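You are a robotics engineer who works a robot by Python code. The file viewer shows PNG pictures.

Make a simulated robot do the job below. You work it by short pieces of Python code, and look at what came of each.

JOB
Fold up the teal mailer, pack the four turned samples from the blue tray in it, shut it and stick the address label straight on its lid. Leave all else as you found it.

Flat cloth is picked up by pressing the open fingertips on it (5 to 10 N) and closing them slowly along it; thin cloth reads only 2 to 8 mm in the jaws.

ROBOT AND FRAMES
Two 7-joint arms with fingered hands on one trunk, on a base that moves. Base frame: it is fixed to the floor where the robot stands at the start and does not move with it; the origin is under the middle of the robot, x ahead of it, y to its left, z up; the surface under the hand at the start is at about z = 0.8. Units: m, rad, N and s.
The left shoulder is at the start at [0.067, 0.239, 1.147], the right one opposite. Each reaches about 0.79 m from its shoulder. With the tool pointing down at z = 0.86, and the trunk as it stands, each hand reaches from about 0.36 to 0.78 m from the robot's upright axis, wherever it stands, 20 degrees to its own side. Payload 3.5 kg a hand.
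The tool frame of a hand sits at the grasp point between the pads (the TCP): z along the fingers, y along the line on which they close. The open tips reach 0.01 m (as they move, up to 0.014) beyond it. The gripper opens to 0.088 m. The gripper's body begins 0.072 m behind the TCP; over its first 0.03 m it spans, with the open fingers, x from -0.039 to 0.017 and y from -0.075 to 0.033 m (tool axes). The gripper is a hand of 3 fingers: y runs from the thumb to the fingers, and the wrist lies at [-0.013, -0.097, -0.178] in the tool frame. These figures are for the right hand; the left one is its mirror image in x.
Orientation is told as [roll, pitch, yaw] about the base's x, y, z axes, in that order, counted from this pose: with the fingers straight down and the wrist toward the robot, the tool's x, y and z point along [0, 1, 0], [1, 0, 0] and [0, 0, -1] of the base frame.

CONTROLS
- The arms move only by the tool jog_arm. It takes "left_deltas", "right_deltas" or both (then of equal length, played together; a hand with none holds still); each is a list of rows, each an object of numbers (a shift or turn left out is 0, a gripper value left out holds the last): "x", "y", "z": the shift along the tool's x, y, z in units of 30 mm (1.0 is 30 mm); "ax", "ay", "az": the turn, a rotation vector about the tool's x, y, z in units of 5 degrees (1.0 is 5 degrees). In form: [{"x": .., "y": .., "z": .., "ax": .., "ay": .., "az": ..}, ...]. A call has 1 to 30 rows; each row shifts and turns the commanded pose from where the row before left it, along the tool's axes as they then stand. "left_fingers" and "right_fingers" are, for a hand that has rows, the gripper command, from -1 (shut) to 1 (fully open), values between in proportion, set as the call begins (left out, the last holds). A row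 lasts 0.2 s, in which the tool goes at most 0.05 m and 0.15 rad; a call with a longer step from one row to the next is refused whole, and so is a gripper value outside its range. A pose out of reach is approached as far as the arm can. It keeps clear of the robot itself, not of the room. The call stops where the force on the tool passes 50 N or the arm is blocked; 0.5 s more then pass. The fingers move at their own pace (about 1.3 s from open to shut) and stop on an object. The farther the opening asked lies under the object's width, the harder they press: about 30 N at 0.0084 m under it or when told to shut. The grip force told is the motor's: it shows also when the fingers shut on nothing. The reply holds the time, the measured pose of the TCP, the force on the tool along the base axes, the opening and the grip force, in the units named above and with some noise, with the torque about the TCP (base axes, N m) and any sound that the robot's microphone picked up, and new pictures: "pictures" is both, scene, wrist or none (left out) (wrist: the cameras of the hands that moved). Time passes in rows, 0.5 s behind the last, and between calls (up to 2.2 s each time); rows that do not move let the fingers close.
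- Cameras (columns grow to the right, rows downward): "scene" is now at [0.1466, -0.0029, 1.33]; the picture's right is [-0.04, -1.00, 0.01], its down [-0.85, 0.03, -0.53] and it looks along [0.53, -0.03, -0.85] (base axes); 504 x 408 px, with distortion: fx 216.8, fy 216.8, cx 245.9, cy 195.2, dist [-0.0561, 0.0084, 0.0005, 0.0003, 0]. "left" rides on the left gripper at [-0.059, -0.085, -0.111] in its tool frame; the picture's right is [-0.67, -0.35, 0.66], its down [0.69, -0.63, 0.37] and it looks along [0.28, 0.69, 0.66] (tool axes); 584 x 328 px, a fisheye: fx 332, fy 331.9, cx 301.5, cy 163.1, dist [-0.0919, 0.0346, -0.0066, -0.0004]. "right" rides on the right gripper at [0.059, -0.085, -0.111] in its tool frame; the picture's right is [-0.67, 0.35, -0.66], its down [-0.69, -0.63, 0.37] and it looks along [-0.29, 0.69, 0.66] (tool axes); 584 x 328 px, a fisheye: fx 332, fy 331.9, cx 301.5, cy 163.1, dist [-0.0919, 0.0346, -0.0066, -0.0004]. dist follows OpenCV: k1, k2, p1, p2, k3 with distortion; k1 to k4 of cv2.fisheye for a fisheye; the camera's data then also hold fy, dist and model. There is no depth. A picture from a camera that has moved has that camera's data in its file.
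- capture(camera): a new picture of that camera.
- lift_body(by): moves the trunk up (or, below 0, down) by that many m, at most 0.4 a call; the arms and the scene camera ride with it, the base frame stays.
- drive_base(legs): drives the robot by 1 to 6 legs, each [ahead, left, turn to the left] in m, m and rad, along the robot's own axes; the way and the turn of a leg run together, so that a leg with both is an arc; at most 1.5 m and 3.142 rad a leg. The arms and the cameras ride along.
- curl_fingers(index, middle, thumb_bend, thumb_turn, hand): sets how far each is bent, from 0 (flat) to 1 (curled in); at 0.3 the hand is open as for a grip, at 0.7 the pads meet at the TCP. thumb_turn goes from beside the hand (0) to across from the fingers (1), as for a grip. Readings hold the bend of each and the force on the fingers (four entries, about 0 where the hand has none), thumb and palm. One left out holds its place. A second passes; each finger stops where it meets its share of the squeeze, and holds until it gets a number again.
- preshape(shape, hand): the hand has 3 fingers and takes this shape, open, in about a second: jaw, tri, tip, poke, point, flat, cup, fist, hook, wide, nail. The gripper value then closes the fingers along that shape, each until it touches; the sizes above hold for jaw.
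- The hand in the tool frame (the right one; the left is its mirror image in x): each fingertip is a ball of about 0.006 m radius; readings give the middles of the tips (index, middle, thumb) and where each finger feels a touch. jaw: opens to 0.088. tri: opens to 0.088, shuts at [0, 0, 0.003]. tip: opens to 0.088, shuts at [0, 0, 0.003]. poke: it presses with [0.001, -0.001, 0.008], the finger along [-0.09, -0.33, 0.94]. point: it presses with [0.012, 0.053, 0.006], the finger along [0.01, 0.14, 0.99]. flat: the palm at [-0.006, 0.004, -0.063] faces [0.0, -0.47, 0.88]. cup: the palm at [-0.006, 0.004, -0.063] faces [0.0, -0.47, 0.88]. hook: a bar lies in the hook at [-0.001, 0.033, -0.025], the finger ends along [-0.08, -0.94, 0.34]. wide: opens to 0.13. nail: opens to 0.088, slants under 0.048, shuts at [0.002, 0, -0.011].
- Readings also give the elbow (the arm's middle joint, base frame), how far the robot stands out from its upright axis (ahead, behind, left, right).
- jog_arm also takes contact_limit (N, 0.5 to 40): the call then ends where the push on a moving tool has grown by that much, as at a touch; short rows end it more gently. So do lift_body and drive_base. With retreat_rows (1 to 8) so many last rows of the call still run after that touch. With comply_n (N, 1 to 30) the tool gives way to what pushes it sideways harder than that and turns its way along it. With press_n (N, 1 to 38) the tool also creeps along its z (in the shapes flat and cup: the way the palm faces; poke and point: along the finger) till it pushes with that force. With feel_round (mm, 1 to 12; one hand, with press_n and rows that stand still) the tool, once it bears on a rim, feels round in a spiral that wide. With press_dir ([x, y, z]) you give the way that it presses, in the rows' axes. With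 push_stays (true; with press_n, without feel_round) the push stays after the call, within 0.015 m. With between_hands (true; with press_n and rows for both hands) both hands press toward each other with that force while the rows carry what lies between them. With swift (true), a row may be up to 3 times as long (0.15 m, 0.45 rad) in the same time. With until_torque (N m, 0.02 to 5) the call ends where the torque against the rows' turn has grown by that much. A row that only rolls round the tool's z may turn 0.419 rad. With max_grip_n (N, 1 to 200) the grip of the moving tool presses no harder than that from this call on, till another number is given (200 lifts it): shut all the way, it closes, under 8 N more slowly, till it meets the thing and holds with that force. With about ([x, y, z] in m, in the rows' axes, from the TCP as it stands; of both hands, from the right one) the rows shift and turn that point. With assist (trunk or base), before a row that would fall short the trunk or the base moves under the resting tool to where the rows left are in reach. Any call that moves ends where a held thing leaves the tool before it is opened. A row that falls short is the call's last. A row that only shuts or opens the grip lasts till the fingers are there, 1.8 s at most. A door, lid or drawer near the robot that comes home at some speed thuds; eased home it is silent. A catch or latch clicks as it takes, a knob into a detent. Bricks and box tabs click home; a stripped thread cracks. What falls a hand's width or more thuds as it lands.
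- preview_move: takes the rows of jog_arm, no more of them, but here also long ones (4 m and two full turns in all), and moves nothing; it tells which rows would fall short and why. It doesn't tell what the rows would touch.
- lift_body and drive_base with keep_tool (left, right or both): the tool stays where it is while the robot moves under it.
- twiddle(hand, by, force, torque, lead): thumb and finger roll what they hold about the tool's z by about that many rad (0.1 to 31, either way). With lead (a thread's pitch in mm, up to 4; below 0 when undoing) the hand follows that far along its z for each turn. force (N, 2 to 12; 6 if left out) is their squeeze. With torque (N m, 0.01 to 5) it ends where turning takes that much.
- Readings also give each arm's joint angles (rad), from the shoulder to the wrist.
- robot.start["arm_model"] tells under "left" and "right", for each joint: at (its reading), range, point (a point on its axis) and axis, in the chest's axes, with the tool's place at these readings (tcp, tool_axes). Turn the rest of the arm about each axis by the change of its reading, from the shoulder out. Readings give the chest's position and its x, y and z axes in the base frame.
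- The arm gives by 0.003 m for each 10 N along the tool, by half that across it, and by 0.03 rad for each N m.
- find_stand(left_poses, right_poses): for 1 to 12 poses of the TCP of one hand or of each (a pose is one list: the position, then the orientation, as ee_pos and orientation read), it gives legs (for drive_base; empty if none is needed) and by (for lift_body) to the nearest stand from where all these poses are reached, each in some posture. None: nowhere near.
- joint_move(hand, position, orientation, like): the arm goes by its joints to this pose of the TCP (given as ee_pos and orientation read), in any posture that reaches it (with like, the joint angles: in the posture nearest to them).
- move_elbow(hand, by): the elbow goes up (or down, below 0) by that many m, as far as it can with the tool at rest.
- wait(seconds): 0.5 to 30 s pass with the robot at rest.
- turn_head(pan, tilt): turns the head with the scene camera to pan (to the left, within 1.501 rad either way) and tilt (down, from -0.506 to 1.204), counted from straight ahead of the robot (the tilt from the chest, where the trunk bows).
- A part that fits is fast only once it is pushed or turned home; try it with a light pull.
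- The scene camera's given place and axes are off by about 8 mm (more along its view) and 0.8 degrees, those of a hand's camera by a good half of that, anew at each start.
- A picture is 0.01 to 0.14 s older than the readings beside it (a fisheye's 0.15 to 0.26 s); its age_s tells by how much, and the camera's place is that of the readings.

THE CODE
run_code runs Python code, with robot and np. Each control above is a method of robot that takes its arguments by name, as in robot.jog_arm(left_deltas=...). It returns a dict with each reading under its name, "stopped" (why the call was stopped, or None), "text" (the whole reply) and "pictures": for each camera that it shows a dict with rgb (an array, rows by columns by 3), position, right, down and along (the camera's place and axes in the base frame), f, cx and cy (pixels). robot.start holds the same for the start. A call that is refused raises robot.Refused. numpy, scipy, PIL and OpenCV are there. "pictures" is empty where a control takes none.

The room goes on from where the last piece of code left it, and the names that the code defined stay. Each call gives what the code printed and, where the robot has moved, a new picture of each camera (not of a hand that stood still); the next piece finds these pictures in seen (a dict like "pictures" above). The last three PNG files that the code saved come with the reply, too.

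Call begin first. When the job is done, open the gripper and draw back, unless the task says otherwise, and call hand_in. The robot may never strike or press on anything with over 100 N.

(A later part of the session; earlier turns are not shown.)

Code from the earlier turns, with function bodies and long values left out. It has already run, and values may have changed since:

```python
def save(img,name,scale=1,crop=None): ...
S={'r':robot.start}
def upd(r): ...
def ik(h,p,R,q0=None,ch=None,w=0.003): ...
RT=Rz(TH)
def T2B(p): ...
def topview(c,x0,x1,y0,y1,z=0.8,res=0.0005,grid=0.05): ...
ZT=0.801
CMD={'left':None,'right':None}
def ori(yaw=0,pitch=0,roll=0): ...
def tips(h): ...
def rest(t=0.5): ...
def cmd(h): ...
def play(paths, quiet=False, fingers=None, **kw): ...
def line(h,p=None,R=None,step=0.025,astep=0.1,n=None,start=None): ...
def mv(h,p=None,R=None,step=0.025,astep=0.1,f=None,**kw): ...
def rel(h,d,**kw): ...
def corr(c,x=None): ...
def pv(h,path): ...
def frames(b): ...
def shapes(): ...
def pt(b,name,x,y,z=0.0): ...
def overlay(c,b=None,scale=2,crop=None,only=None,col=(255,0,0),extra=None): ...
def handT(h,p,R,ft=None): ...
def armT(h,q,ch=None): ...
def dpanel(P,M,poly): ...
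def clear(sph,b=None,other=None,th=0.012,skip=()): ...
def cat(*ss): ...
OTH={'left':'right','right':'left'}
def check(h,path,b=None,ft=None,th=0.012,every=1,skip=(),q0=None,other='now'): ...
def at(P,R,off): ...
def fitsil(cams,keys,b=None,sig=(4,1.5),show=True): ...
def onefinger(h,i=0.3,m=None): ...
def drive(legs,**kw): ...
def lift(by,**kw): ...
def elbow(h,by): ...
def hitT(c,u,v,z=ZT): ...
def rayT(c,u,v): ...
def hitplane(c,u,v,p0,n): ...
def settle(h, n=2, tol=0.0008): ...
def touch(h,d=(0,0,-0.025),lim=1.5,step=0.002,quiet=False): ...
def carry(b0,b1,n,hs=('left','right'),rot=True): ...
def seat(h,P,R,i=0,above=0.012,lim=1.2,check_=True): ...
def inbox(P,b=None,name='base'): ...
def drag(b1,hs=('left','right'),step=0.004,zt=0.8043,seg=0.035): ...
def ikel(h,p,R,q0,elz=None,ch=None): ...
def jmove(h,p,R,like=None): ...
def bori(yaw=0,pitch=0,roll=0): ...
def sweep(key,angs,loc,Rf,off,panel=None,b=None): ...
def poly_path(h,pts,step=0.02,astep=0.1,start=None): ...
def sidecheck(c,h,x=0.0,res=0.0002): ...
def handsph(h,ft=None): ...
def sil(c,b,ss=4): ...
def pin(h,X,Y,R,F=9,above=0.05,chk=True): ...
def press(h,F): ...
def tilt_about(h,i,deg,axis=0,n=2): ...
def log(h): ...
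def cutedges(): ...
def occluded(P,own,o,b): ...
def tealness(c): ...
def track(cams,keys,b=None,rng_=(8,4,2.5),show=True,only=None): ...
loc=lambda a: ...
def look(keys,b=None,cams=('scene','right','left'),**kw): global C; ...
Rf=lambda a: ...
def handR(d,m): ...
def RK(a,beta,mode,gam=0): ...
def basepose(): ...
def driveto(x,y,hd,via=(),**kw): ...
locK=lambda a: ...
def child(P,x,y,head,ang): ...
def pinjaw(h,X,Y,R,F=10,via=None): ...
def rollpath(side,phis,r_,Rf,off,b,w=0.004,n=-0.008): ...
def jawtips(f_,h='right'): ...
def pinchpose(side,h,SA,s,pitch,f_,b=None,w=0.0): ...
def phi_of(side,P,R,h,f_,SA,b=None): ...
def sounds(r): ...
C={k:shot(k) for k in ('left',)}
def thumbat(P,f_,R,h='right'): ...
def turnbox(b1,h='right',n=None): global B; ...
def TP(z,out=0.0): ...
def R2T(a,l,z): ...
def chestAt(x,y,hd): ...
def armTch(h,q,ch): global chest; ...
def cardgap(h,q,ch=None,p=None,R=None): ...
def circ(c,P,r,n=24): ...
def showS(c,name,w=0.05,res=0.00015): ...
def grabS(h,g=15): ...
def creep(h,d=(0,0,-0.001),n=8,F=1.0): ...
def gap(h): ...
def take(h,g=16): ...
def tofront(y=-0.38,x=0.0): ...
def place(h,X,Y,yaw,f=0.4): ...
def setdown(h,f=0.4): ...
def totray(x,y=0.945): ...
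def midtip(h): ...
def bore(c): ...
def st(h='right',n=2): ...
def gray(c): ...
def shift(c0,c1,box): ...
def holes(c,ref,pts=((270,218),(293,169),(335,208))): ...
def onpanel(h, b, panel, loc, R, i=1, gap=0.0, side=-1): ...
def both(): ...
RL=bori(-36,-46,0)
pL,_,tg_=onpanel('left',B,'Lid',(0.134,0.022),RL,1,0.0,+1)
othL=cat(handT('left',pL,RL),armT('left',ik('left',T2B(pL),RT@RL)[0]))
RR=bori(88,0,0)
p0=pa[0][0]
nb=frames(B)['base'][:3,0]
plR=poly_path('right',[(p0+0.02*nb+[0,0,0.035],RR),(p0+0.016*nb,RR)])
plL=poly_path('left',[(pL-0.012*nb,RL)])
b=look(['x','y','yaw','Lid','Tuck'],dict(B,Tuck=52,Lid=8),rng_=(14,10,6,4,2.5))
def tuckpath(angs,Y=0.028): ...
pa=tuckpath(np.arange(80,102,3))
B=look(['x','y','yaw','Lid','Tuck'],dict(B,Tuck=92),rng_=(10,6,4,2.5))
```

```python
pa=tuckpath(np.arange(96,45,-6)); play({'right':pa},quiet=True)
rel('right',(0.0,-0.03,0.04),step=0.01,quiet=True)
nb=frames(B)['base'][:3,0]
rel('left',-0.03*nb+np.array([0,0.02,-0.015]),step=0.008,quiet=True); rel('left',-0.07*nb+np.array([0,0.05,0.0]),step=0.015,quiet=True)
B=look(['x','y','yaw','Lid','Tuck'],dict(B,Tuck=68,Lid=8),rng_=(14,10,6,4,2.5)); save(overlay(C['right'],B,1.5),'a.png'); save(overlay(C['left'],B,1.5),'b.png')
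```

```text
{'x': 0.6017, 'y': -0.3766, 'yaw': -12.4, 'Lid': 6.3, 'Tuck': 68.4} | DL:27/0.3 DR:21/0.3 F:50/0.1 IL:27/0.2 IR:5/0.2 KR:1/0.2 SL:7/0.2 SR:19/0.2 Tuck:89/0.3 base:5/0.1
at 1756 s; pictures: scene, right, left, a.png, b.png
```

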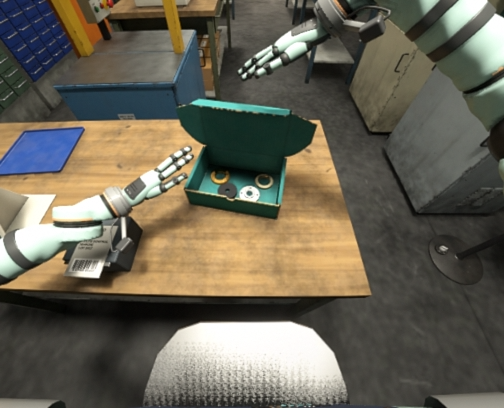

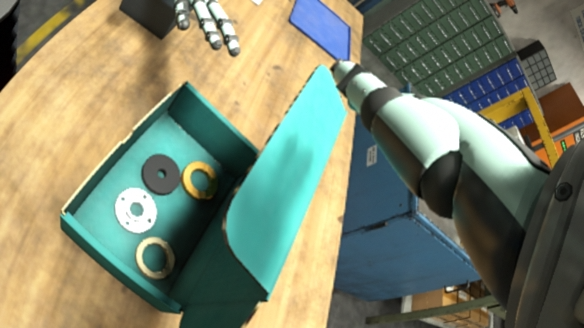

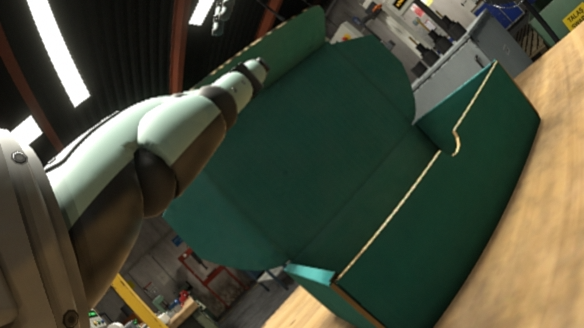

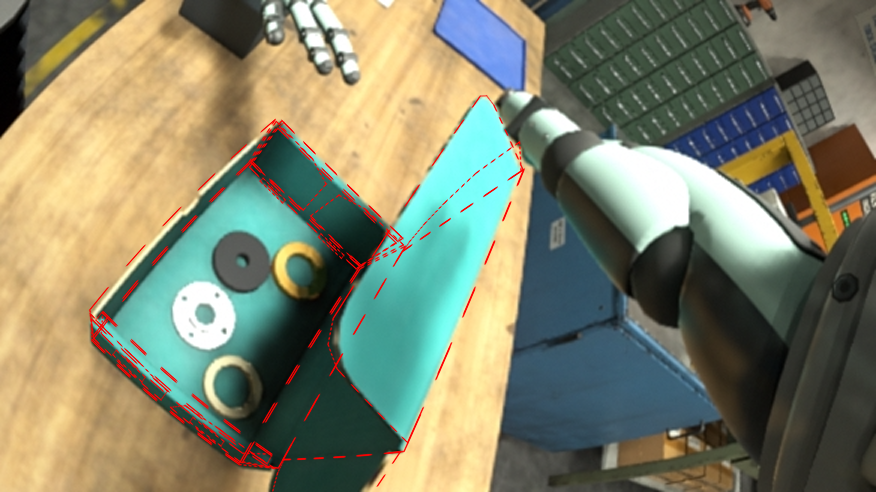

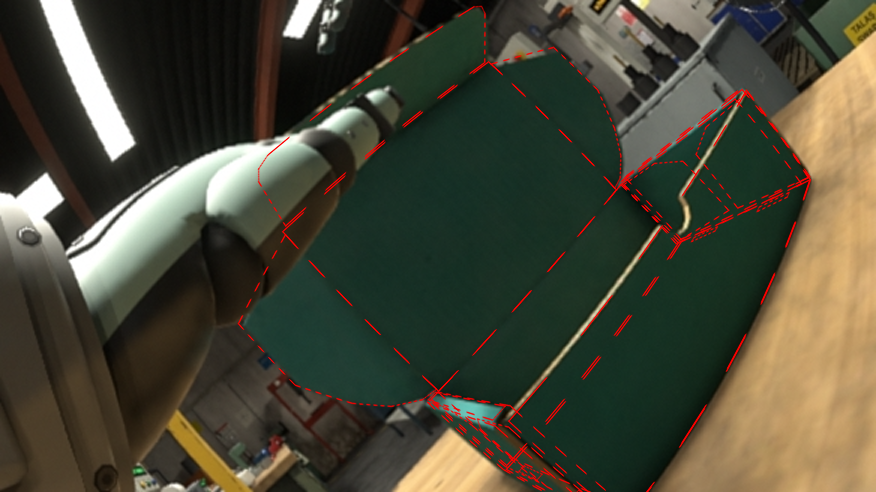

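```python
print(gap('left'))
def hookpose(h,z,b=None):
    sg=1 if h=='left' else -1; b=b or B; R=ori(b['yaw']-sg*25,0,0); o=jawtips(-0.3,h)[0]
    P=pt(b,'base',-0.0775+0.012,sg*0.07); P[2]=z; return at(P,R,o)
pl={}
pl['left']=poly_path('left',[(cmd('left')[0]+[-0.01,0.0,0.06],bori(-36,-20,0)),(hookpose('left',0.96)[0]+[-0.03,0.04,0],hookpose('left',0.96)[1])])
pl['right']=poly_path('right',[(np.array([0.52,-0.56,1.10]),bori(60,0,0)),(hookpose('right',0.96)[0]+[-0.03,-0.04,0],hookpose('right',0.96)[1])])
for h in pl: check(h,pl[h],B,every=2,th=0.03); print(pv(h,pl[h]))
for h in pl:
    play({h:pl[h]},quiet=True); upd(robot.preshape(shape='jaw',hand=h)); CMD[h]=None
pl={h:poly_path(h,[hookpose(h,0.91),hookpose(h,ZT+0.053)],step=0.012) for h in pl}
for h in pl: check(h,pl[h],B,ft=jawtips(-0.3,h),every=2,th=0.012,other=cat(handT(OTH[h],*pl[OTH[h]][-1]),armT(OTH[h],ik(OTH[h],T2B(pl[OTH[h]][-1][0]),RT@pl[OTH[h]][-1][1])[0])))
```

```text
{'disp': (39, 'fore'), 'label': (37, 'fore')}
left ikerr 0.0001 q [ 1.35  1.38 -1.1   2.3   1.54 -1.15  1.02] {}
every row is in reach
right ikerr 0.0 q [ 1.51  1.02 -1.19  2.43  1.54 -1.85  2.13] {'Tuck': (13, 'middle2', 10)}
every row is in reach
left ikerr 0.0 q [ 1.31  1.13 -1.36  2.11  1.14 -1.    1.13] {'F': (9, 'index2', 10)}
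right ikerr 0.0 q [ 1.35  0.79 -1.37  2.19  1.15 -1.73  2.08] {'F': (9, 'index2', 10)}
at 1764 s; pictures: scene, right, left
```

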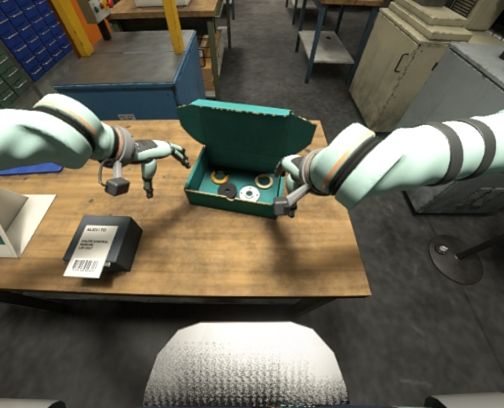

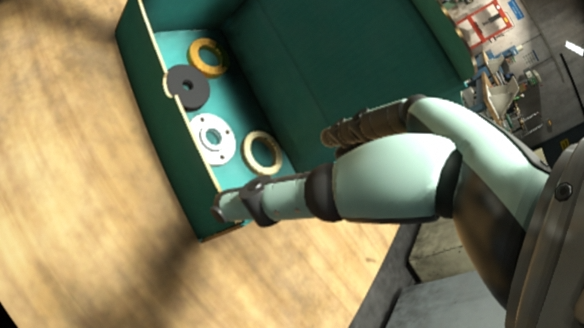

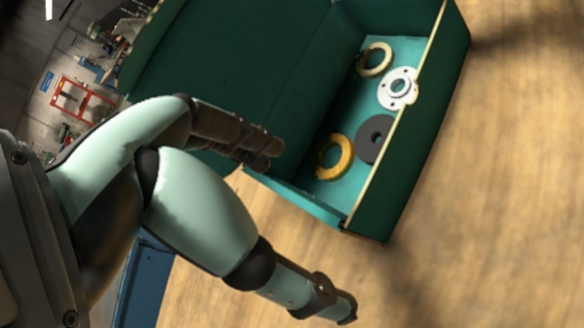

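```python
play({h:[cmd(h)]*4 for h in pl},fingers={'left':-0.3,'right':-0.3},max_grip_n=10,quiet=True); rest(); print(S['r']['right_fingertips'],S['r']['left_fingertips'])
play(pl,contact_limit=4,quiet=True); both(); print(inbox(tips('left')).round(3).tolist(),inbox(tips('right')).round(3).tolist())
b1=dict(B,x=0.525,y=-0.385,yaw=0); ca=carry(B,b1,22)
for h in ca: print(pv(h,ca[h])); check(h,ca[h],None,every=3,th=0.03,skip=('other',))
```

```text
[[0.0056, 0.0211, 0.0036], [-0.0104, 0.0207, 0.0031], [0.0006, -0.0224, 0.0031]] [[-0.0044, 0.0212, 0.0028], [0.0094, 0.0208, 0.003], [-0.0001, -0.0215, 0.0021]]
R F [ 0.  -0.2  0.8] [0.0, 0.1, 0.0, 0.0, 0.1] | L F [0.9 0.  0.7] [0.1, 0.0, 0.1, 0.0, 0.1] []
[[-0.067, 0.07, 0.053], [-0.061, 0.082, 0.053], [-0.104, 0.092, 0.054]] [[-0.066, -0.07, 0.05], [-0.06, -0.085, 0.051], [-0.103, -0.093, 0.051]]
every row is in reach
left ikerr 0.0 q [ 1.24  1.04 -1.37  2.47  1.01 -1.55  1.84] {}
every row is in reach
right ikerr 0.0 q [ 1.28  0.94 -1.39  2.44  1.04 -1.63  1.93] {}
at 1774 s; pictures: scene, right, left
```

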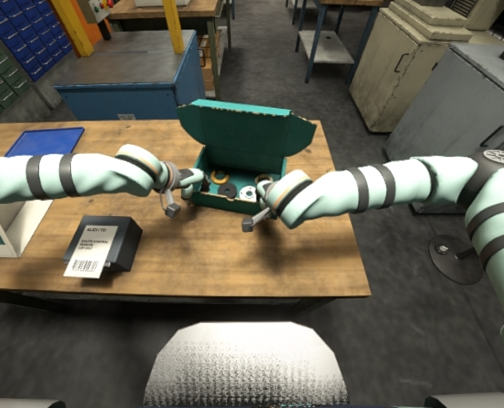

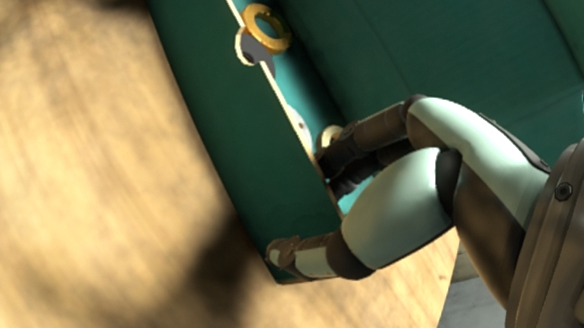

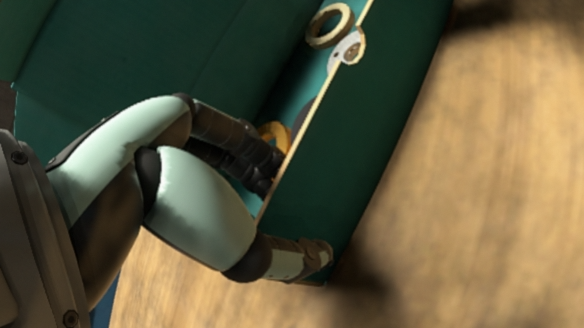

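```python
r=play({h:ca[h]+ca[h][-1:] for h in ca},quiet=True); both()
B=look(['x','y','yaw','F','Lid'],dict(b1,x=b1['x']+0.006),rng_=(14,10,6,4,2.5))
save(overlay(C['scene'],B,3,(120,50,380,280)),'a.png')
print(inbox(tips('left')).round(3).tolist(),inbox(tips('right')).round(3).tolist())
```

```text
R F [ 0.2 -0.3 -0.3] [0.3, 0.0, 0.1, 0.0, 0.0] | L F [ 1.5  0.7 -0.1] [1.3, 0.0, 0.1, 0.1, 0.1] []
{'x': 0.5344, 'y': -0.3772, 'yaw': -0.7, 'F': 84.7, 'Lid': 5.8} | DL:16/0.3 DR:10/0.2 F:24/0.1 IL:6/0.3 IR:9/0.4 Tuck:37/0.0 base:4/0.1
[[-0.076, 0.062, 0.05], [-0.07, 0.074, 0.05], [-0.113, 0.083, 0.051]] [[-0.076, -0.08, 0.05], [-0.069, -0.093, 0.051], [-0.113, -0.103, 0.051]]
at 1780 s; pictures: scene, right, left, a.png
```

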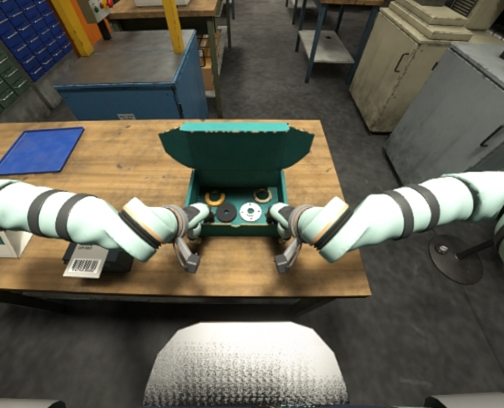

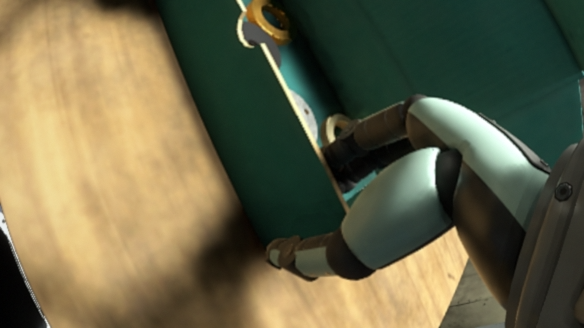

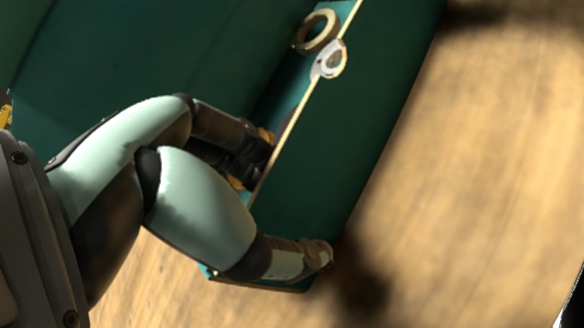

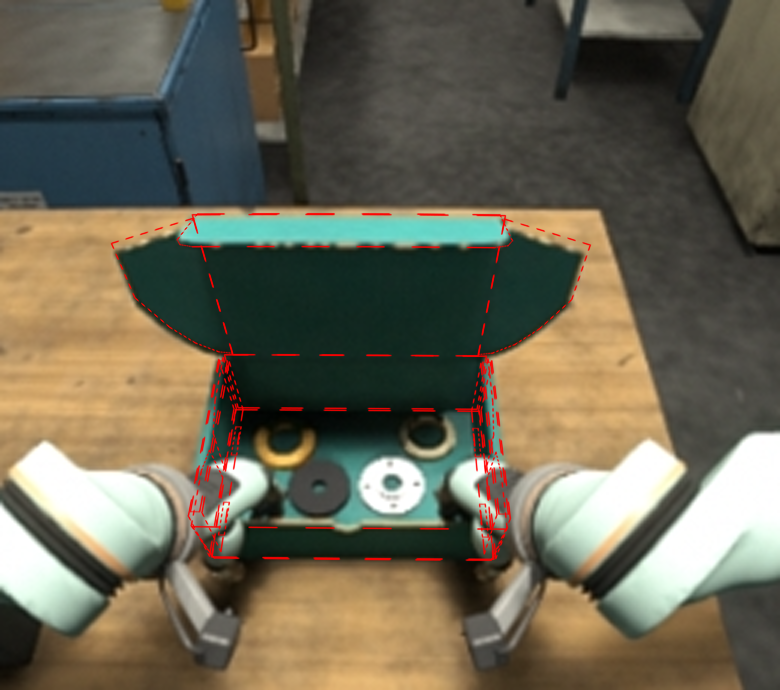

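```python
play({h:line(h,cmd(h)[0]+[0.006,0,0],step=0.003) for h in ('left','right')},quiet=True)
play({h:poly_path(h,[(cmd(h)[0]+[0,0,0.05],cmd(h)[1])],step=0.01) for h in ('left','right')},quiet=True)
pl=poly_path('right',[(np.array([0.52,-0.58,0.95]),ori(60,-5,0)),(np.array([0.58,-0.64,0.95]),ori(85,-15,0))])
check('right',pl,B,every=2,th=0.02); print(pv('right',pl)); play({'right':pl},quiet=True)
upd(robot.preshape(shape='point',hand='right')); CMD['right']=None; r=rest(0.8); print(r['right_fingertips'])
B=look(['x','y','yaw','F','Lid'],B,rng_=(6,4,2.5))
save(topview(corr(C['left']),0.44,0.64,-0.51,-0.24,ZT+0.013,0.0004,0.05),'a.png')
```

```text
right ikerr 0.0001 q [ 1.03  1.28 -0.8   1.56  2.67 -1.35 -0.81] {}
every row is in reach
[[0.0106, 0.0525, 0.0004], [-0.0071, -0.0066, -0.0476], [0.0146, 0.0258, -0.0224]]
{'x': 0.5306, 'y': -0.3783, 'yaw': -0.7, 'F': 89.2, 'Lid': 5.0} | DL:40/0.3 DR:8/1.0 F:56/0.6 FR:13/0.8 IL:22/0.1 IR:21/0.3 KR:8/0.1 SL:11/0.3 SR:18/0.1 Tuck:47/0.0 base:11/0.1
at 1789 s; pictures: scene, right, left, a.png
```

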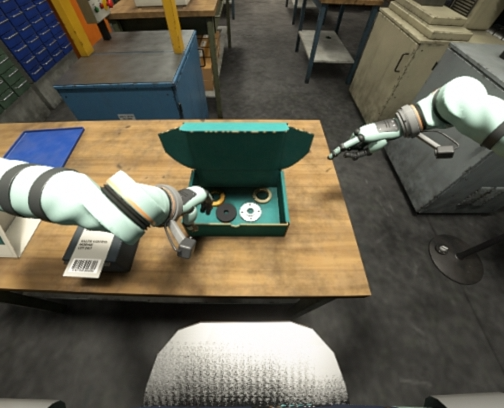

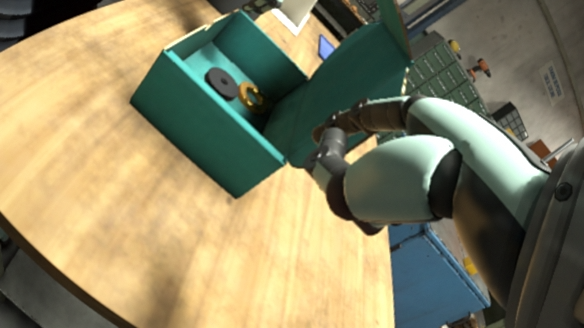

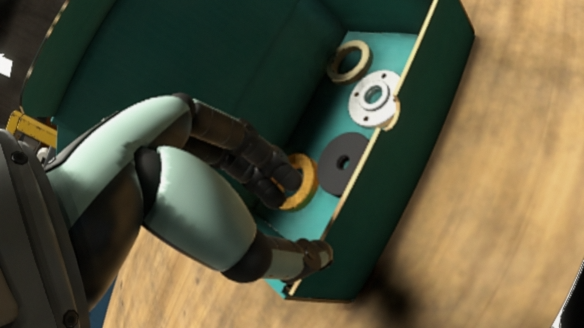

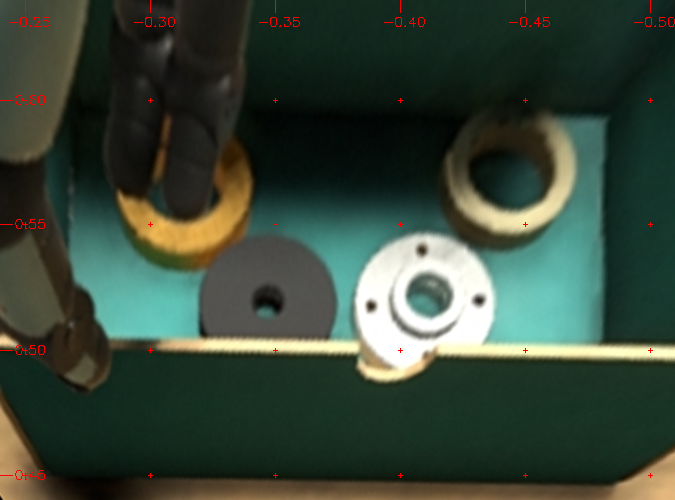

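```python
def pindisc(h,P,R,F=16):
    pl=poly_path(h,[(np.r_[P[:2]-[0.015,0],0.91],R),(np.r_[P[:2],ZT+0.03],R)],step=0.012)
    check(h,pl,B,ft=jawtips(-0.45,h),every=2,th=0.012,skip=('base','table'))
    play({h:pl+pl[-1:]},fingers={h:-0.45},quiet=True); creep(h,n=12,F=1.5); press(h,F)
pindisc('left',np.array([0.519,-0.347,0]),bori(-45,0,0))
def dustpath(h,angs,s=0.046,d=0.042,lid=None):
    key='DR' if h=='right' else 'DL'; sg=1 if h=='right' else -1; path=[];bs=[];tg=[]
    for a in angs:
        dl=np.interp(a,[0,20,55,85,100],[0,9,9,2,0]) if lid is None else lid
        bb=dict(B,**{key:float(a)}); bb['Lid']=B['Lid']+dl
        R=bori(sg*np.interp(a,[0,40,95],[112,105,88]),-20,0)
        p,_,t=onpanel(h,bb,key,(d,sg*s),R,0); path.append((p,R)); bs.append(bb); tg.append(t)
    return path,bs,tg
path,bs,tg=dustpath('right',np.arange(0,101,5)); print(tg)
p0,R0_=path[0]; nb=frames(B)['base'][:3,0]
plR=poly_path('right',[(p0+0.02*nb+[0,-0.06,0.01],R0_),(p0+0.015*nb,R0_)])
q=check('right',plR,B,every=2,th=0.02); print(pv('right',plR))
q=check('right',path,bs,every=2,th=0.02,q0=q); print(pv('right',plR[::2]+path))
```

```text
left ikerr 0.0 q [ 1.25  0.91 -1.32  2.06  1.09 -1.08  1.09] {}
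creep 8 [ 0.5175 -0.347   0.0217] [0.0186 0.0187 0.0196] [0.7, 0.4, 0.0, 0.0, 2.1, 0.1]
t=1801.0 stop=None
 left: p=[ 0.5176 -0.3469  0.8239] ypr=[-45.6  -0.2   0. ] F=[ 1.  -0.1 18.5] ff=[7.9, 1.8, 0.1, 0.0, 8.8, 0.0] open=0.026 g=0.1
  !left_touch: [[-0.0088, 0.0232, 0.0099], [0.007, 0.0187, 0.01], [-0.0028, -0.0252, 0.0094]]
['index2', 'index2', 'index2', 'index2', 'index2', 'index2', 'index2', 'index2', 'index2', 'index2', 'index2', 'index2', 'index2', 'index2', 'index2', 'index2', 'index2', 'index2', 'index2', 'index2', 'index2']
right ikerr 0.0127 q [ 1.45  0.49 -0.72  0.19  2.82 -2.33 -1.05] {'DR': (15, 'index2', 8)}
right hand would fall short: row 5 (row 5: joint 5 at its end (1 is at the shoulder); short by 0.012 m and 0.052 rad; another posture of the arm reaches the last pose; with assist the robot looks for a place from which the rows are in reach)
right ikerr 0.0001 q [ 0.86  0.91 -0.55  1.59  2.31 -1.36 -0.64] {'DR': (0, 'index2', 0)}
right hand would fall short: row 3, 4, 5 (row 3: joint 5 at its end (1 is at the shoulder); short by 0.011 m and 0.052 rad; another posture of the arm reaches the last pose; with assist the robot looks for a place from which the rows are in reach)
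at 1801 s; pictures: scene, left
```

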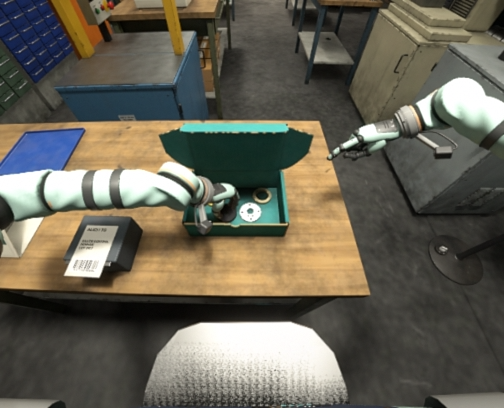

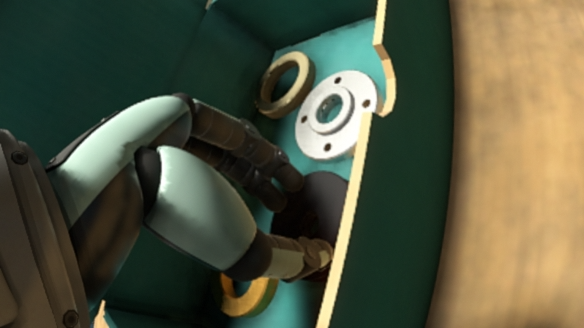

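```python
def dustpath(h,angs,s=0.046,d=0.042,lid=None,y0=100,pit=-10):
    key='DR' if h=='right' else 'DL'; sg=1 if h=='right' else -1; path=[];bs=[];tg=[]
    for a in angs:
        dl=np.interp(a,[0,20,55,85,100],[0,9,9,2,0]) if lid is None else lid
        bb=dict(B,**{key:float(a)}); bb['Lid']=B['Lid']+dl
        R=bori(sg*np.interp(a,[0,40,95],[y0,y0-3,85]),pit,sg*np.interp(a,[0,30,60],[ROLL,ROLL,0]))
        p,_,t=onpanel(h,bb,key,(d,sg*s),R,0); path.append((p,R)); bs.append(bb); tg.append(t)
    return path,bs,tg
for ROLL in (0,-12):
    path,bs,tg=dustpath('right',np.arange(0,101,5)); print(ROLL,tg[:8],[inbox(p+R@np.array(S['r']['right_fingertips'][0]),b_,'DR').round(3).tolist() for (p,R),b_ in list(zip(path,bs))[:12:3]])
    p0,R0_=path[0]; P,r_,t=handT('right',p0,R0_); d=dpanel(P,frames(bs[0])['DR'],shapes()['DR'])-r_; print({k:round(1000*d[t==k].min()) for k in set(t)} if isinstance(t,np.ndarray) else {k:round(1000*min(dd for dd,tt in zip(d,t) if tt==k)) for k in set(t)})
    plR=poly_path('right',[(p0+0.02*nb+[0,-0.06,0.01],R0_),(p0+0.012*nb,R0_)])
    q=check('right',plR,B,every=2,th=0.02); q=check('right',path,bs,every=2,th=0.02,q0=q); print(pv('right',plR[::2]+path))
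```

```text
0 ['index2', 'index2', 'index2', 'index2', 'index2', 'index2', 'index2', 'index2'] [[0.042, 0.046, -0.007], [0.042, 0.046, -0.007], [0.042, 0.046, -0.007], [0.042, 0.046, -0.007]]
{'cam': 113, 'middle1': 27, 'index2': 0, 'thumb1': 44, 'thumb2': 6, 'middle2': 28, 'wrist': 84, 'index1': 2, 'palm': 10}
right ikerr 0.0001 q [ 1.34  0.87 -1.06  1.    2.72 -1.65 -0.96] {'DR': (12, 'index2', 8)}
right ikerr 0.0 q [ 1.2   1.14 -1.07  1.69  2.36 -1.04 -0.64] {'DR': (0, 'index2', 0)}
every row is in reach
-12 ['index1', 'index1', 'index1', 'index2', 'index2', 'index2', 'index2', 'index2'] [[0.042, 0.046, -0.013], [0.042, 0.046, -0.007], [0.042, 0.046, -0.007], [0.042, 0.046, -0.007]]
{'cam': 115, 'middle1': 20, 'index2': 1, 'thumb1': 45, 'thumb2': 7, 'middle2': 28, 'wrist': 82, 'index1': 0, 'palm': 7}
right ikerr 0.0 q [ 1.25  0.98 -0.99  1.23  2.56 -1.37 -1.1 ] {'DR': (12, 'index1', 8)}
right ikerr 0.0 q [ 1.22  1.15 -1.09  1.69  2.36 -1.03 -0.65] {'DR': (0, 'index1', 0)}
every row is in reach
at 1801 s; pictures: scene
```

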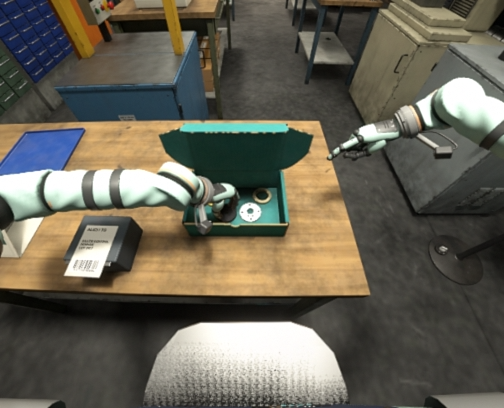

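```python
ROLL=0
path,bs,tg=dustpath('right',np.arange(0,56,2.5)); p0,R0_=path[0]
plR=poly_path('right',[(p0+0.02*nb+[0,-0.06,0.01],R0_),(p0+0.012*nb,R0_)])
play({'right':plR+plR[-1:]},quiet=True); both()
play({'right':line('right',*path[0],step=0.004)+path[:10]},quiet=True); both()
play({'right':path[10:]+path[-1:]},quiet=True); both()
b=look(['x','y','yaw','Lid','DR'],dict(B,DR=52,Lid=B['Lid']+9),rng_=(14,10,6,4,2.5))
save(overlay(C['right'],b,1.5),'a.png'); save(overlay(C['scene'],b,3,(130,70,400,270)),'b.png'); print(inbox(tips('right'),b,'DR').round(4))
```

```text
R F [-0.1 -0.9  0.1] [0.0, 0.0, 0.0, 0.0, 0.0] | L F [ 1.1 -0.4 17.2] [6.2, 0.1, 0.1, 0.0, 10.3] []
R F [ 2.4  0.9 -0.2] [2.3, 0.1, 0.0, 0.0, 0.0] | L F [ 1.  -0.9 16.8] [3.5, 2.2, 0.0, 0.0, 11.0] []
R F [ 1.8 -3.  -1. ] [3.0, 0.1, 0.0, 0.0, 0.0] | L F [-0.8 -1.1 17.2] [7.2, 0.0, 0.1, 0.1, 9.7] []
{'x': 0.5312, 'y': -0.3774, 'yaw': -0.3, 'Lid': 15.3, 'DR': 54.1} | DL:8/0.5 DR:16/0.4 F:23/0.6 FR:6/0.3 IL:10/0.3 IR:17/0.5 KR:3/0.4 SR:16/0.1 Tuck:37/0.1 base:7/0.1
[[ 0.0445  0.0467 -0.009 ]
 [ 0.0588  0.0776 -0.0796]
 [ 0.0601  0.0638 -0.0353]]
at 1811 s; pictures: scene, right, a.png, b.png
```

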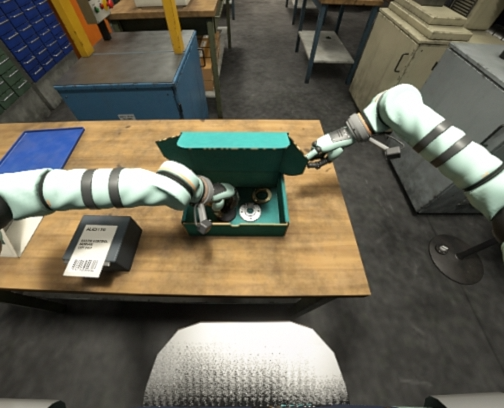

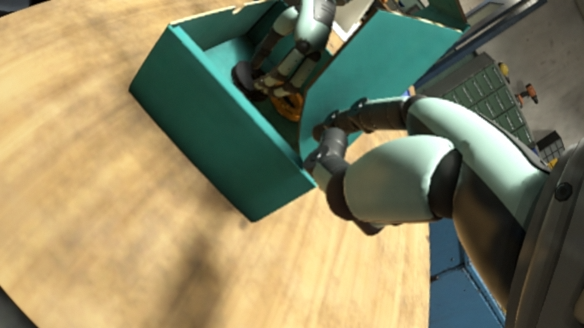

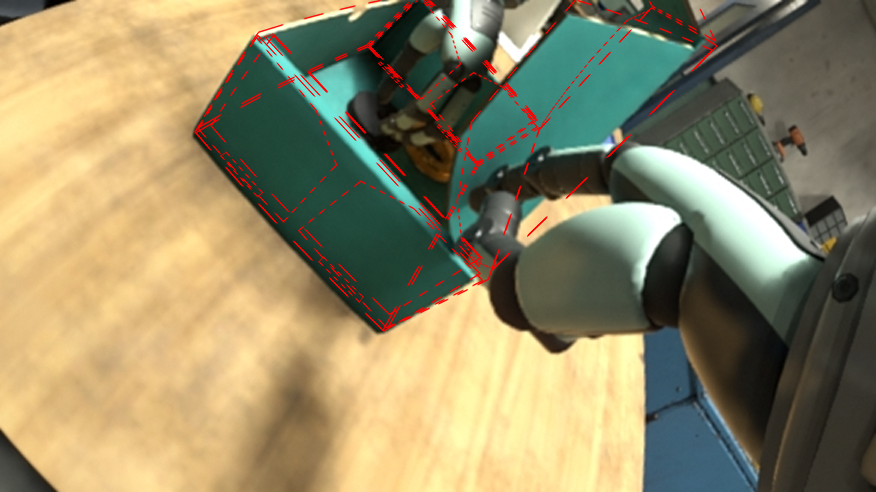

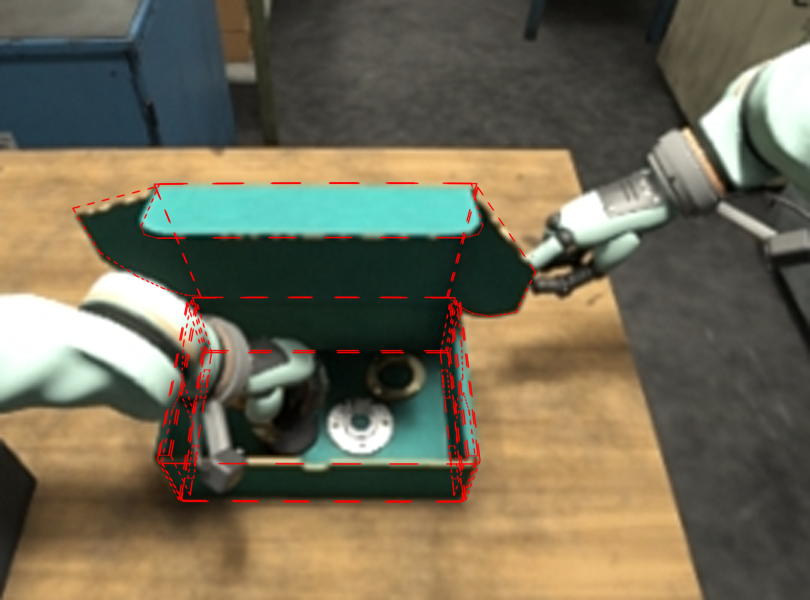

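```python
path,bs,tg=dustpath('right',np.arange(57.5,96,2.5))
play({'right':path[:8]},quiet=True); both()
play({'right':path[8:]+path[-1:]},quiet=True); both()
b=look(['x','y','yaw','Lid','DR'],dict(B,DR=94,Lid=B['Lid']+2),rng_=(14,10,6,4,2.5))
save(overlay(C['right'],b,1.5),'a.png'); save(overlay(C['scene'],b,3,(130,70,400,270)),'b.png'); save(overlay(C['left'],b,1.5),'c.png'); print(inbox(tips('right'),b,'DR').round(4))
```

```text
R F [ 0.7 -2.9 -0.5] [2.5, 0.0, 0.0, 0.0, 0.1] | L F [ 0.1  0.6 16.5] [9.4, 0.1, 0.0, 0.0, 7.3] []
R F [-0.9 -2.8  0. ] [2.6, 0.0, 0.0, 0.0, 0.0] | L F [ 0.4  1.7 17.6] [2.0, 0.0, 0.1, 0.0, 15.5] []
{'x': 0.5307, 'y': -0.3772, 'yaw': -0.8, 'Lid': 7.7, 'DR': 103.5} | DL:14/0.3 DR:9/0.8 F:34/0.6 FR:14/1.4 IL:12/0.1 IR:22/0.3 KR:8/0.2 SL:5/0.3 SR:17/0.4 Tuck:35/0.1 base:8/0.1
[[ 0.0362  0.0477 -0.0158]
 [ 0.0053  0.0823 -0.078 ]
 [ 0.0336  0.0644 -0.0458]]
at 1815 s; pictures: scene, right, a.png, b.png, c.png
```

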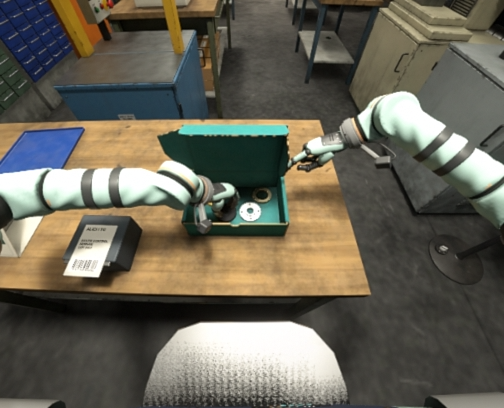

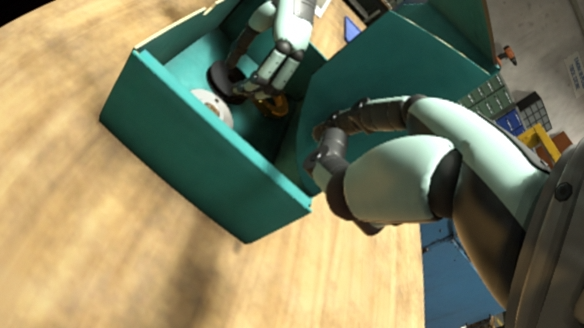

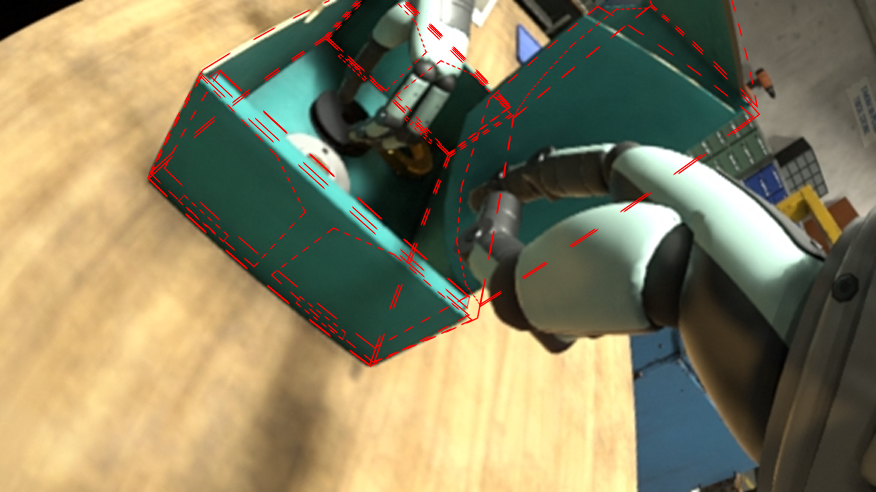

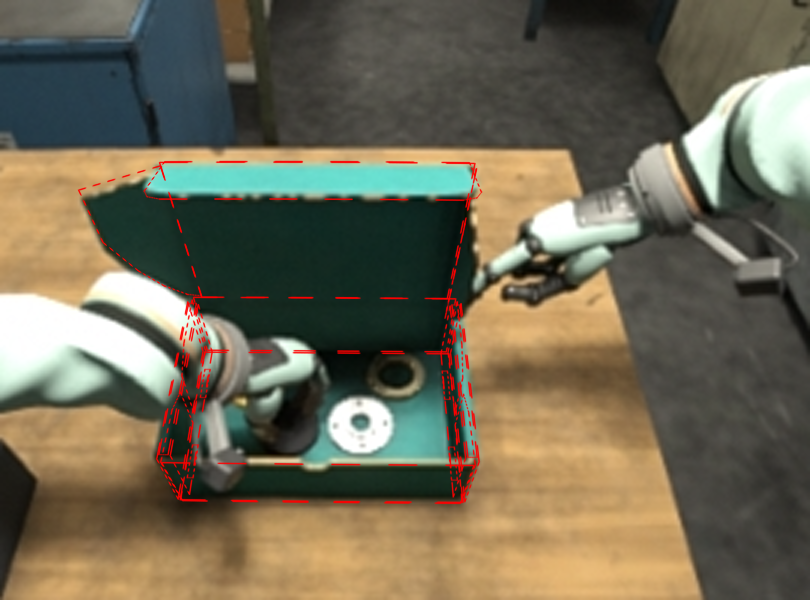

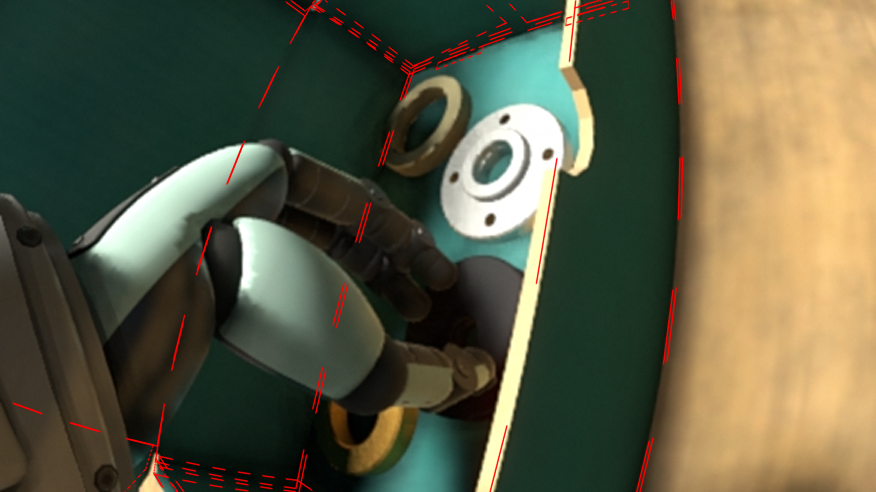

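```python
path,bs,tg=dustpath('right',np.arange(92,50,-6),lid=0); play({'right':path},quiet=True)
rel('right',(0,-0.04,0.01),step=0.01,quiet=True)
rel('left',(-0.005,0,0.03),step=0.005,quiet=True); rel('left',(-0.015,0.01,0.07),step=0.012,quiet=True)
B=look(['x','y','yaw','Lid','DR'],dict(B,DR=64,Lid=7),rng_=(10,6,4,2.5))
save(overlay(C['scene'],B,3,(130,70,400,270)),'b.png'); save(overlay(C['left'],B,1.5),'c.png')
save(topview(corr(C['left']),0.44,0.64,-0.51,-0.24,ZT+0.013,0.0004,0.05),'a.png')
pl=poly_path('left',[(np.array([0.47,-0.24,0.95]),ori(-55,-5,0)),(np.array([0.50,-0.15,0.97]),ori(-70,-5,0)),(np.array([0.58,-0.11,0.96]),ori(-85,-10,0))])
check('left',pl,B,every=2,th=0.03); print(pv('left',pl))
```

```text
{'x': 0.5298, 'y': -0.3776, 'yaw': -0.1, 'Lid': 7.7, 'DR': 64.3} | DL:10/0.2 DR:32/0.5 F:43/0.7 FR:11/0.8 IL:11/0.1 IR:24/0.3 KR:6/0.1 SR:17/0.5 Tuck:43/0.2 base:14/0.1
left ikerr 0.0001 q [ 1.18  1.37 -0.98  1.49  2.77 -1.43 -0.87] {}
every row is in reach
at 1824 s; pictures: scene, right, left, b.png, c.png, a.png
```

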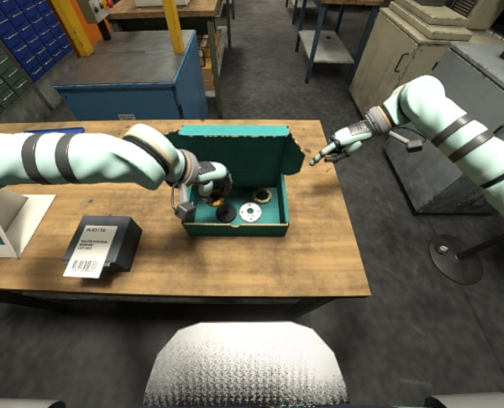

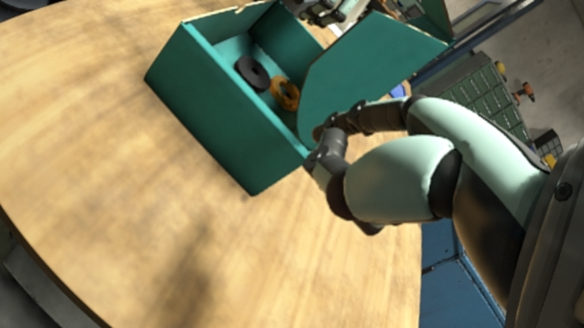

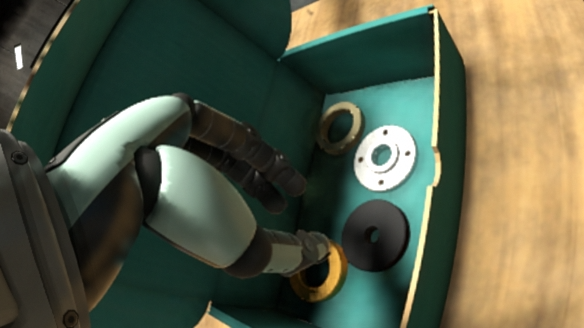

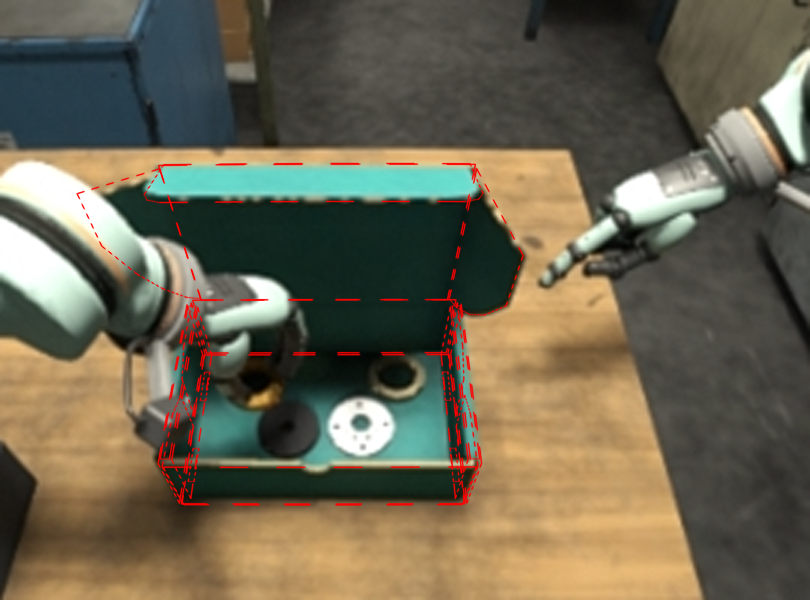

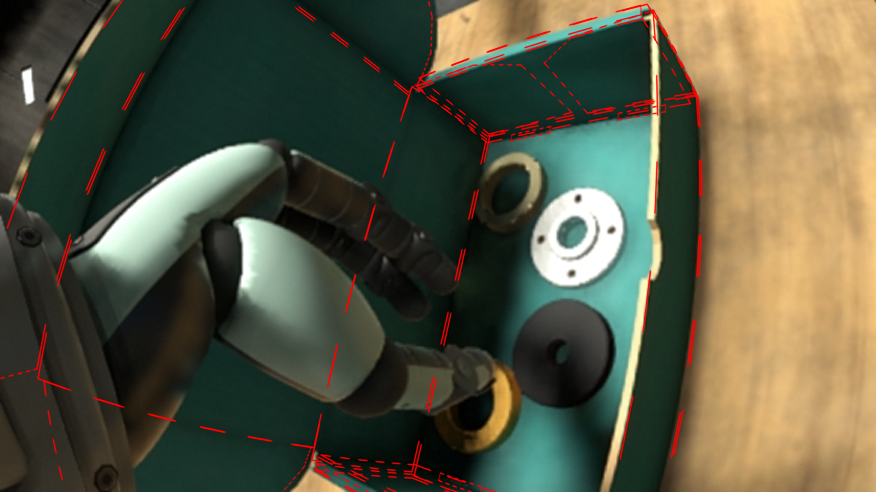

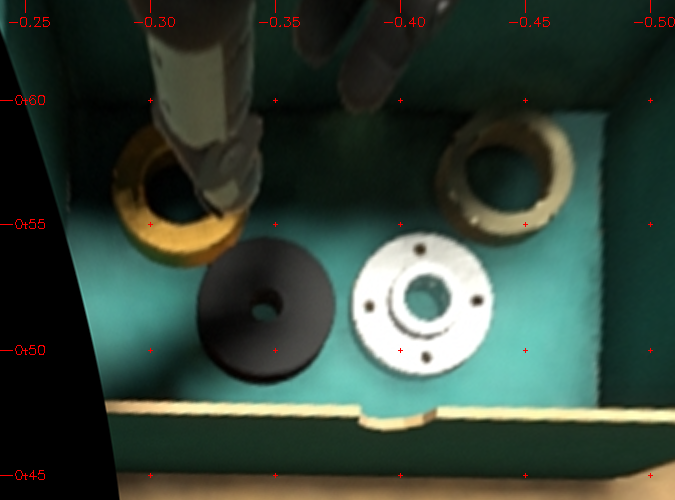

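```python
play({'left':pl},quiet=True); print(gap('left'))
upd(robot.preshape(shape='point',hand='left')); CMD['left']=None
pl=poly_path('right',[(np.array([0.53,-0.61,0.96]),ori(70,-5,0)),(np.array([0.47,-0.50,0.95]),ori(50,0,0)),(np.array([0.485,-0.38,0.93]),ori(45,0,0))])
check('right',pl,B,every=2,th=0.03); print(pv('right',pl)); play({'right':pl[:8]},quiet=True)
upd(robot.preshape(shape='jaw',hand='right')); CMD['right']=None; rest(1.0)
play({'right':pl[8:]},fingers={'right':-0.45},quiet=True)
pindisc('right',np.array([0.516,-0.347,0]),bori(45,0,0))
print(S['r']['left_fingertips'])
path,bs,tg=dustpath('left',np.arange(0,101,5)); print(tg[:6])
p0,R0_=path[0]; nb=frames(B)['base'][:3,0]
plL=poly_path('left',[(p0+0.02*nb+[0,0.06,0.01],R0_),(p0+0.012*nb,R0_)])
q=check('left',plL,B,every=2,th=0.03); q=check('left',path,bs,every=2,th=0.03,q0=q); print(pv('left',plL[::2]+path))
```

```text
{'DL': (50, 'middle1')}
right ikerr 0.0001 q [ 1.31  0.7  -1.04  2.16  1.38 -1.62  1.37] {'DR': (16, 'index2', 6)}
every row is in reach
right ikerr 0.0 q [ 1.21  0.56 -1.19  1.9   1.09 -1.37  1.21] {}
creep 7 [ 0.5152 -0.3479  0.0239] [0.0208 0.0207 0.0211] [1.4, 0.6, 0.1, 0.1, 0.8, 0.1]
t=1847.1 stop=None
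 right: p=[ 0.5154 -0.3478  0.823 ] ypr=[44.9  0.1 -0. ] F=[ 0.1  0.2 17. ] ff=[6.5, 3.4, 0.0, 0.0, 6.5, 0.0] open=0.0233 g=0.0
  !right_touch: [[0.0074, 0.0168, 0.0105], [-0.0085, 0.0167, 0.01], [0.003, -0.0198, 0.01]]
[[-0.0108, 0.0498, 0.0019], [0.0082, -0.0048, -0.0476], [-0.015, 0.0266, -0.0221]]
['index2', 'index2', 'index2', 'index2', 'index2', 'index2']
left ikerr 0.0002 q [ 1.32  0.86 -0.94  0.91  2.73 -1.82 -0.93] {'DL': (12, 'index2', 8)}
left ikerr 0.0 q [ 1.1   1.15 -0.9   1.65  2.4  -1.22 -0.65] {'DL': (0, 'index2', 0)}
every row is in reach
at 1847 s; pictures: scene, right, left
```

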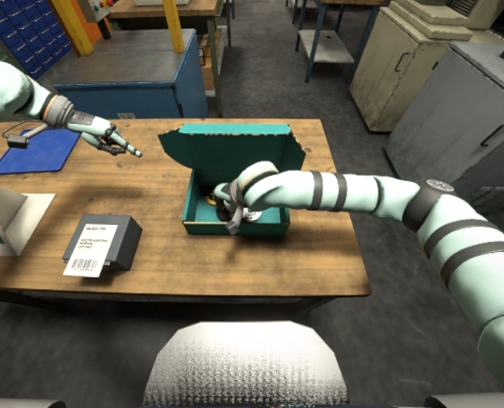

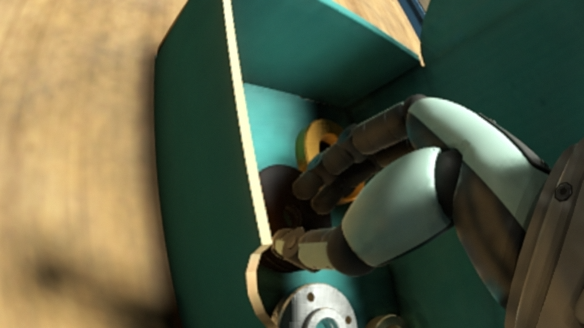

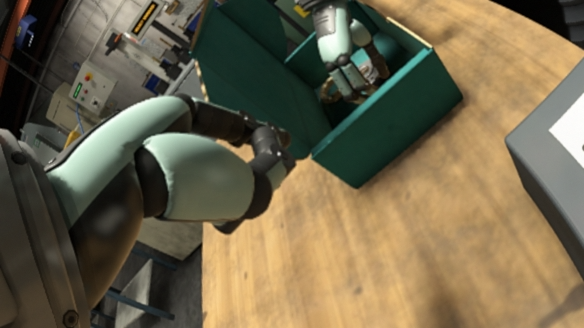

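```python
play({'left':plL+plL[-1:]},quiet=True); print(gap('left'))
path,bs,tg=dustpath('left',np.arange(0,96,2.5))
play({'left':line('left',*path[0],step=0.004)+path[:10]},quiet=True); both()
play({'left':path[10:23]},quiet=True); both()
play({'left':path[23:31]},quiet=True); both()
play({'left':path[31:]+path[-1:]},quiet=True); both()
b=look(['x','y','yaw','Lid'],dict(B,DL=93),rng_=(8,4,2.5))
save(overlay(C['left'],b,1.5),'a.png'); save(overlay(C['scene'],b,3,(100,70,370,270)),'b.png'); print(inbox(tips('left'),b,'DL').round(4))
```

```text
{'K': (53, 'index2'), 'KL': (54, 'index2'), 'Lid': (39, 'index2'), 'DL': (13, 'index2'), 'SL': (52, 'index2'), 'TL': (53, 'index2'), 'IL': (59, 'index2')}
R F [ 0.8  2.4 17.4] [12.6, 0.0, 0.0, 0.0, 5.0] | L F [ 4.  -0.6  1.2] [3.2, 0.0, 0.0, 0.0, 0.1] []
R F [ 2.4  1.6 16.8] [7.1, 6.2, 0.1, 0.0, 4.0] | L F [2.6 1.2 1.3] [3.1, 0.0, 0.1, 0.1, 0.0] []
R F [ 0.9 -0.5 17.2] [4.8, 5.8, 0.1, 0.0, 6.8] | L F [1.9 1.9 0.1] [2.8, 0.0, 0.0, 0.0, 0.0] []
R F [-0.3 -0.1 18.3] [8.3, 2.8, 0.0, 0.0, 7.0] | L F [-0.8  2.7  0.3] [2.4, 0.0, 0.0, 0.0, 0.1] []
{'x': 0.5307, 'y': -0.3743, 'yaw': -1.1, 'Lid': 11.4} | DL:12/0.5 DR:8/0.2 F:32/0.4 FL:9/1.2 IL:22/0.3 IR:7/0.1 KL:7/0.6 SL:17/0.6 SR:8/0.3 Tuck:29/0.1 base:3/0.1
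[[ 0.0436 -0.0525 -0.0006]
 [ 0.0216 -0.0862 -0.0665]
 [ 0.0456 -0.0693 -0.0303]]
at 1861 s; pictures: scene, left, a.png, b.png
```

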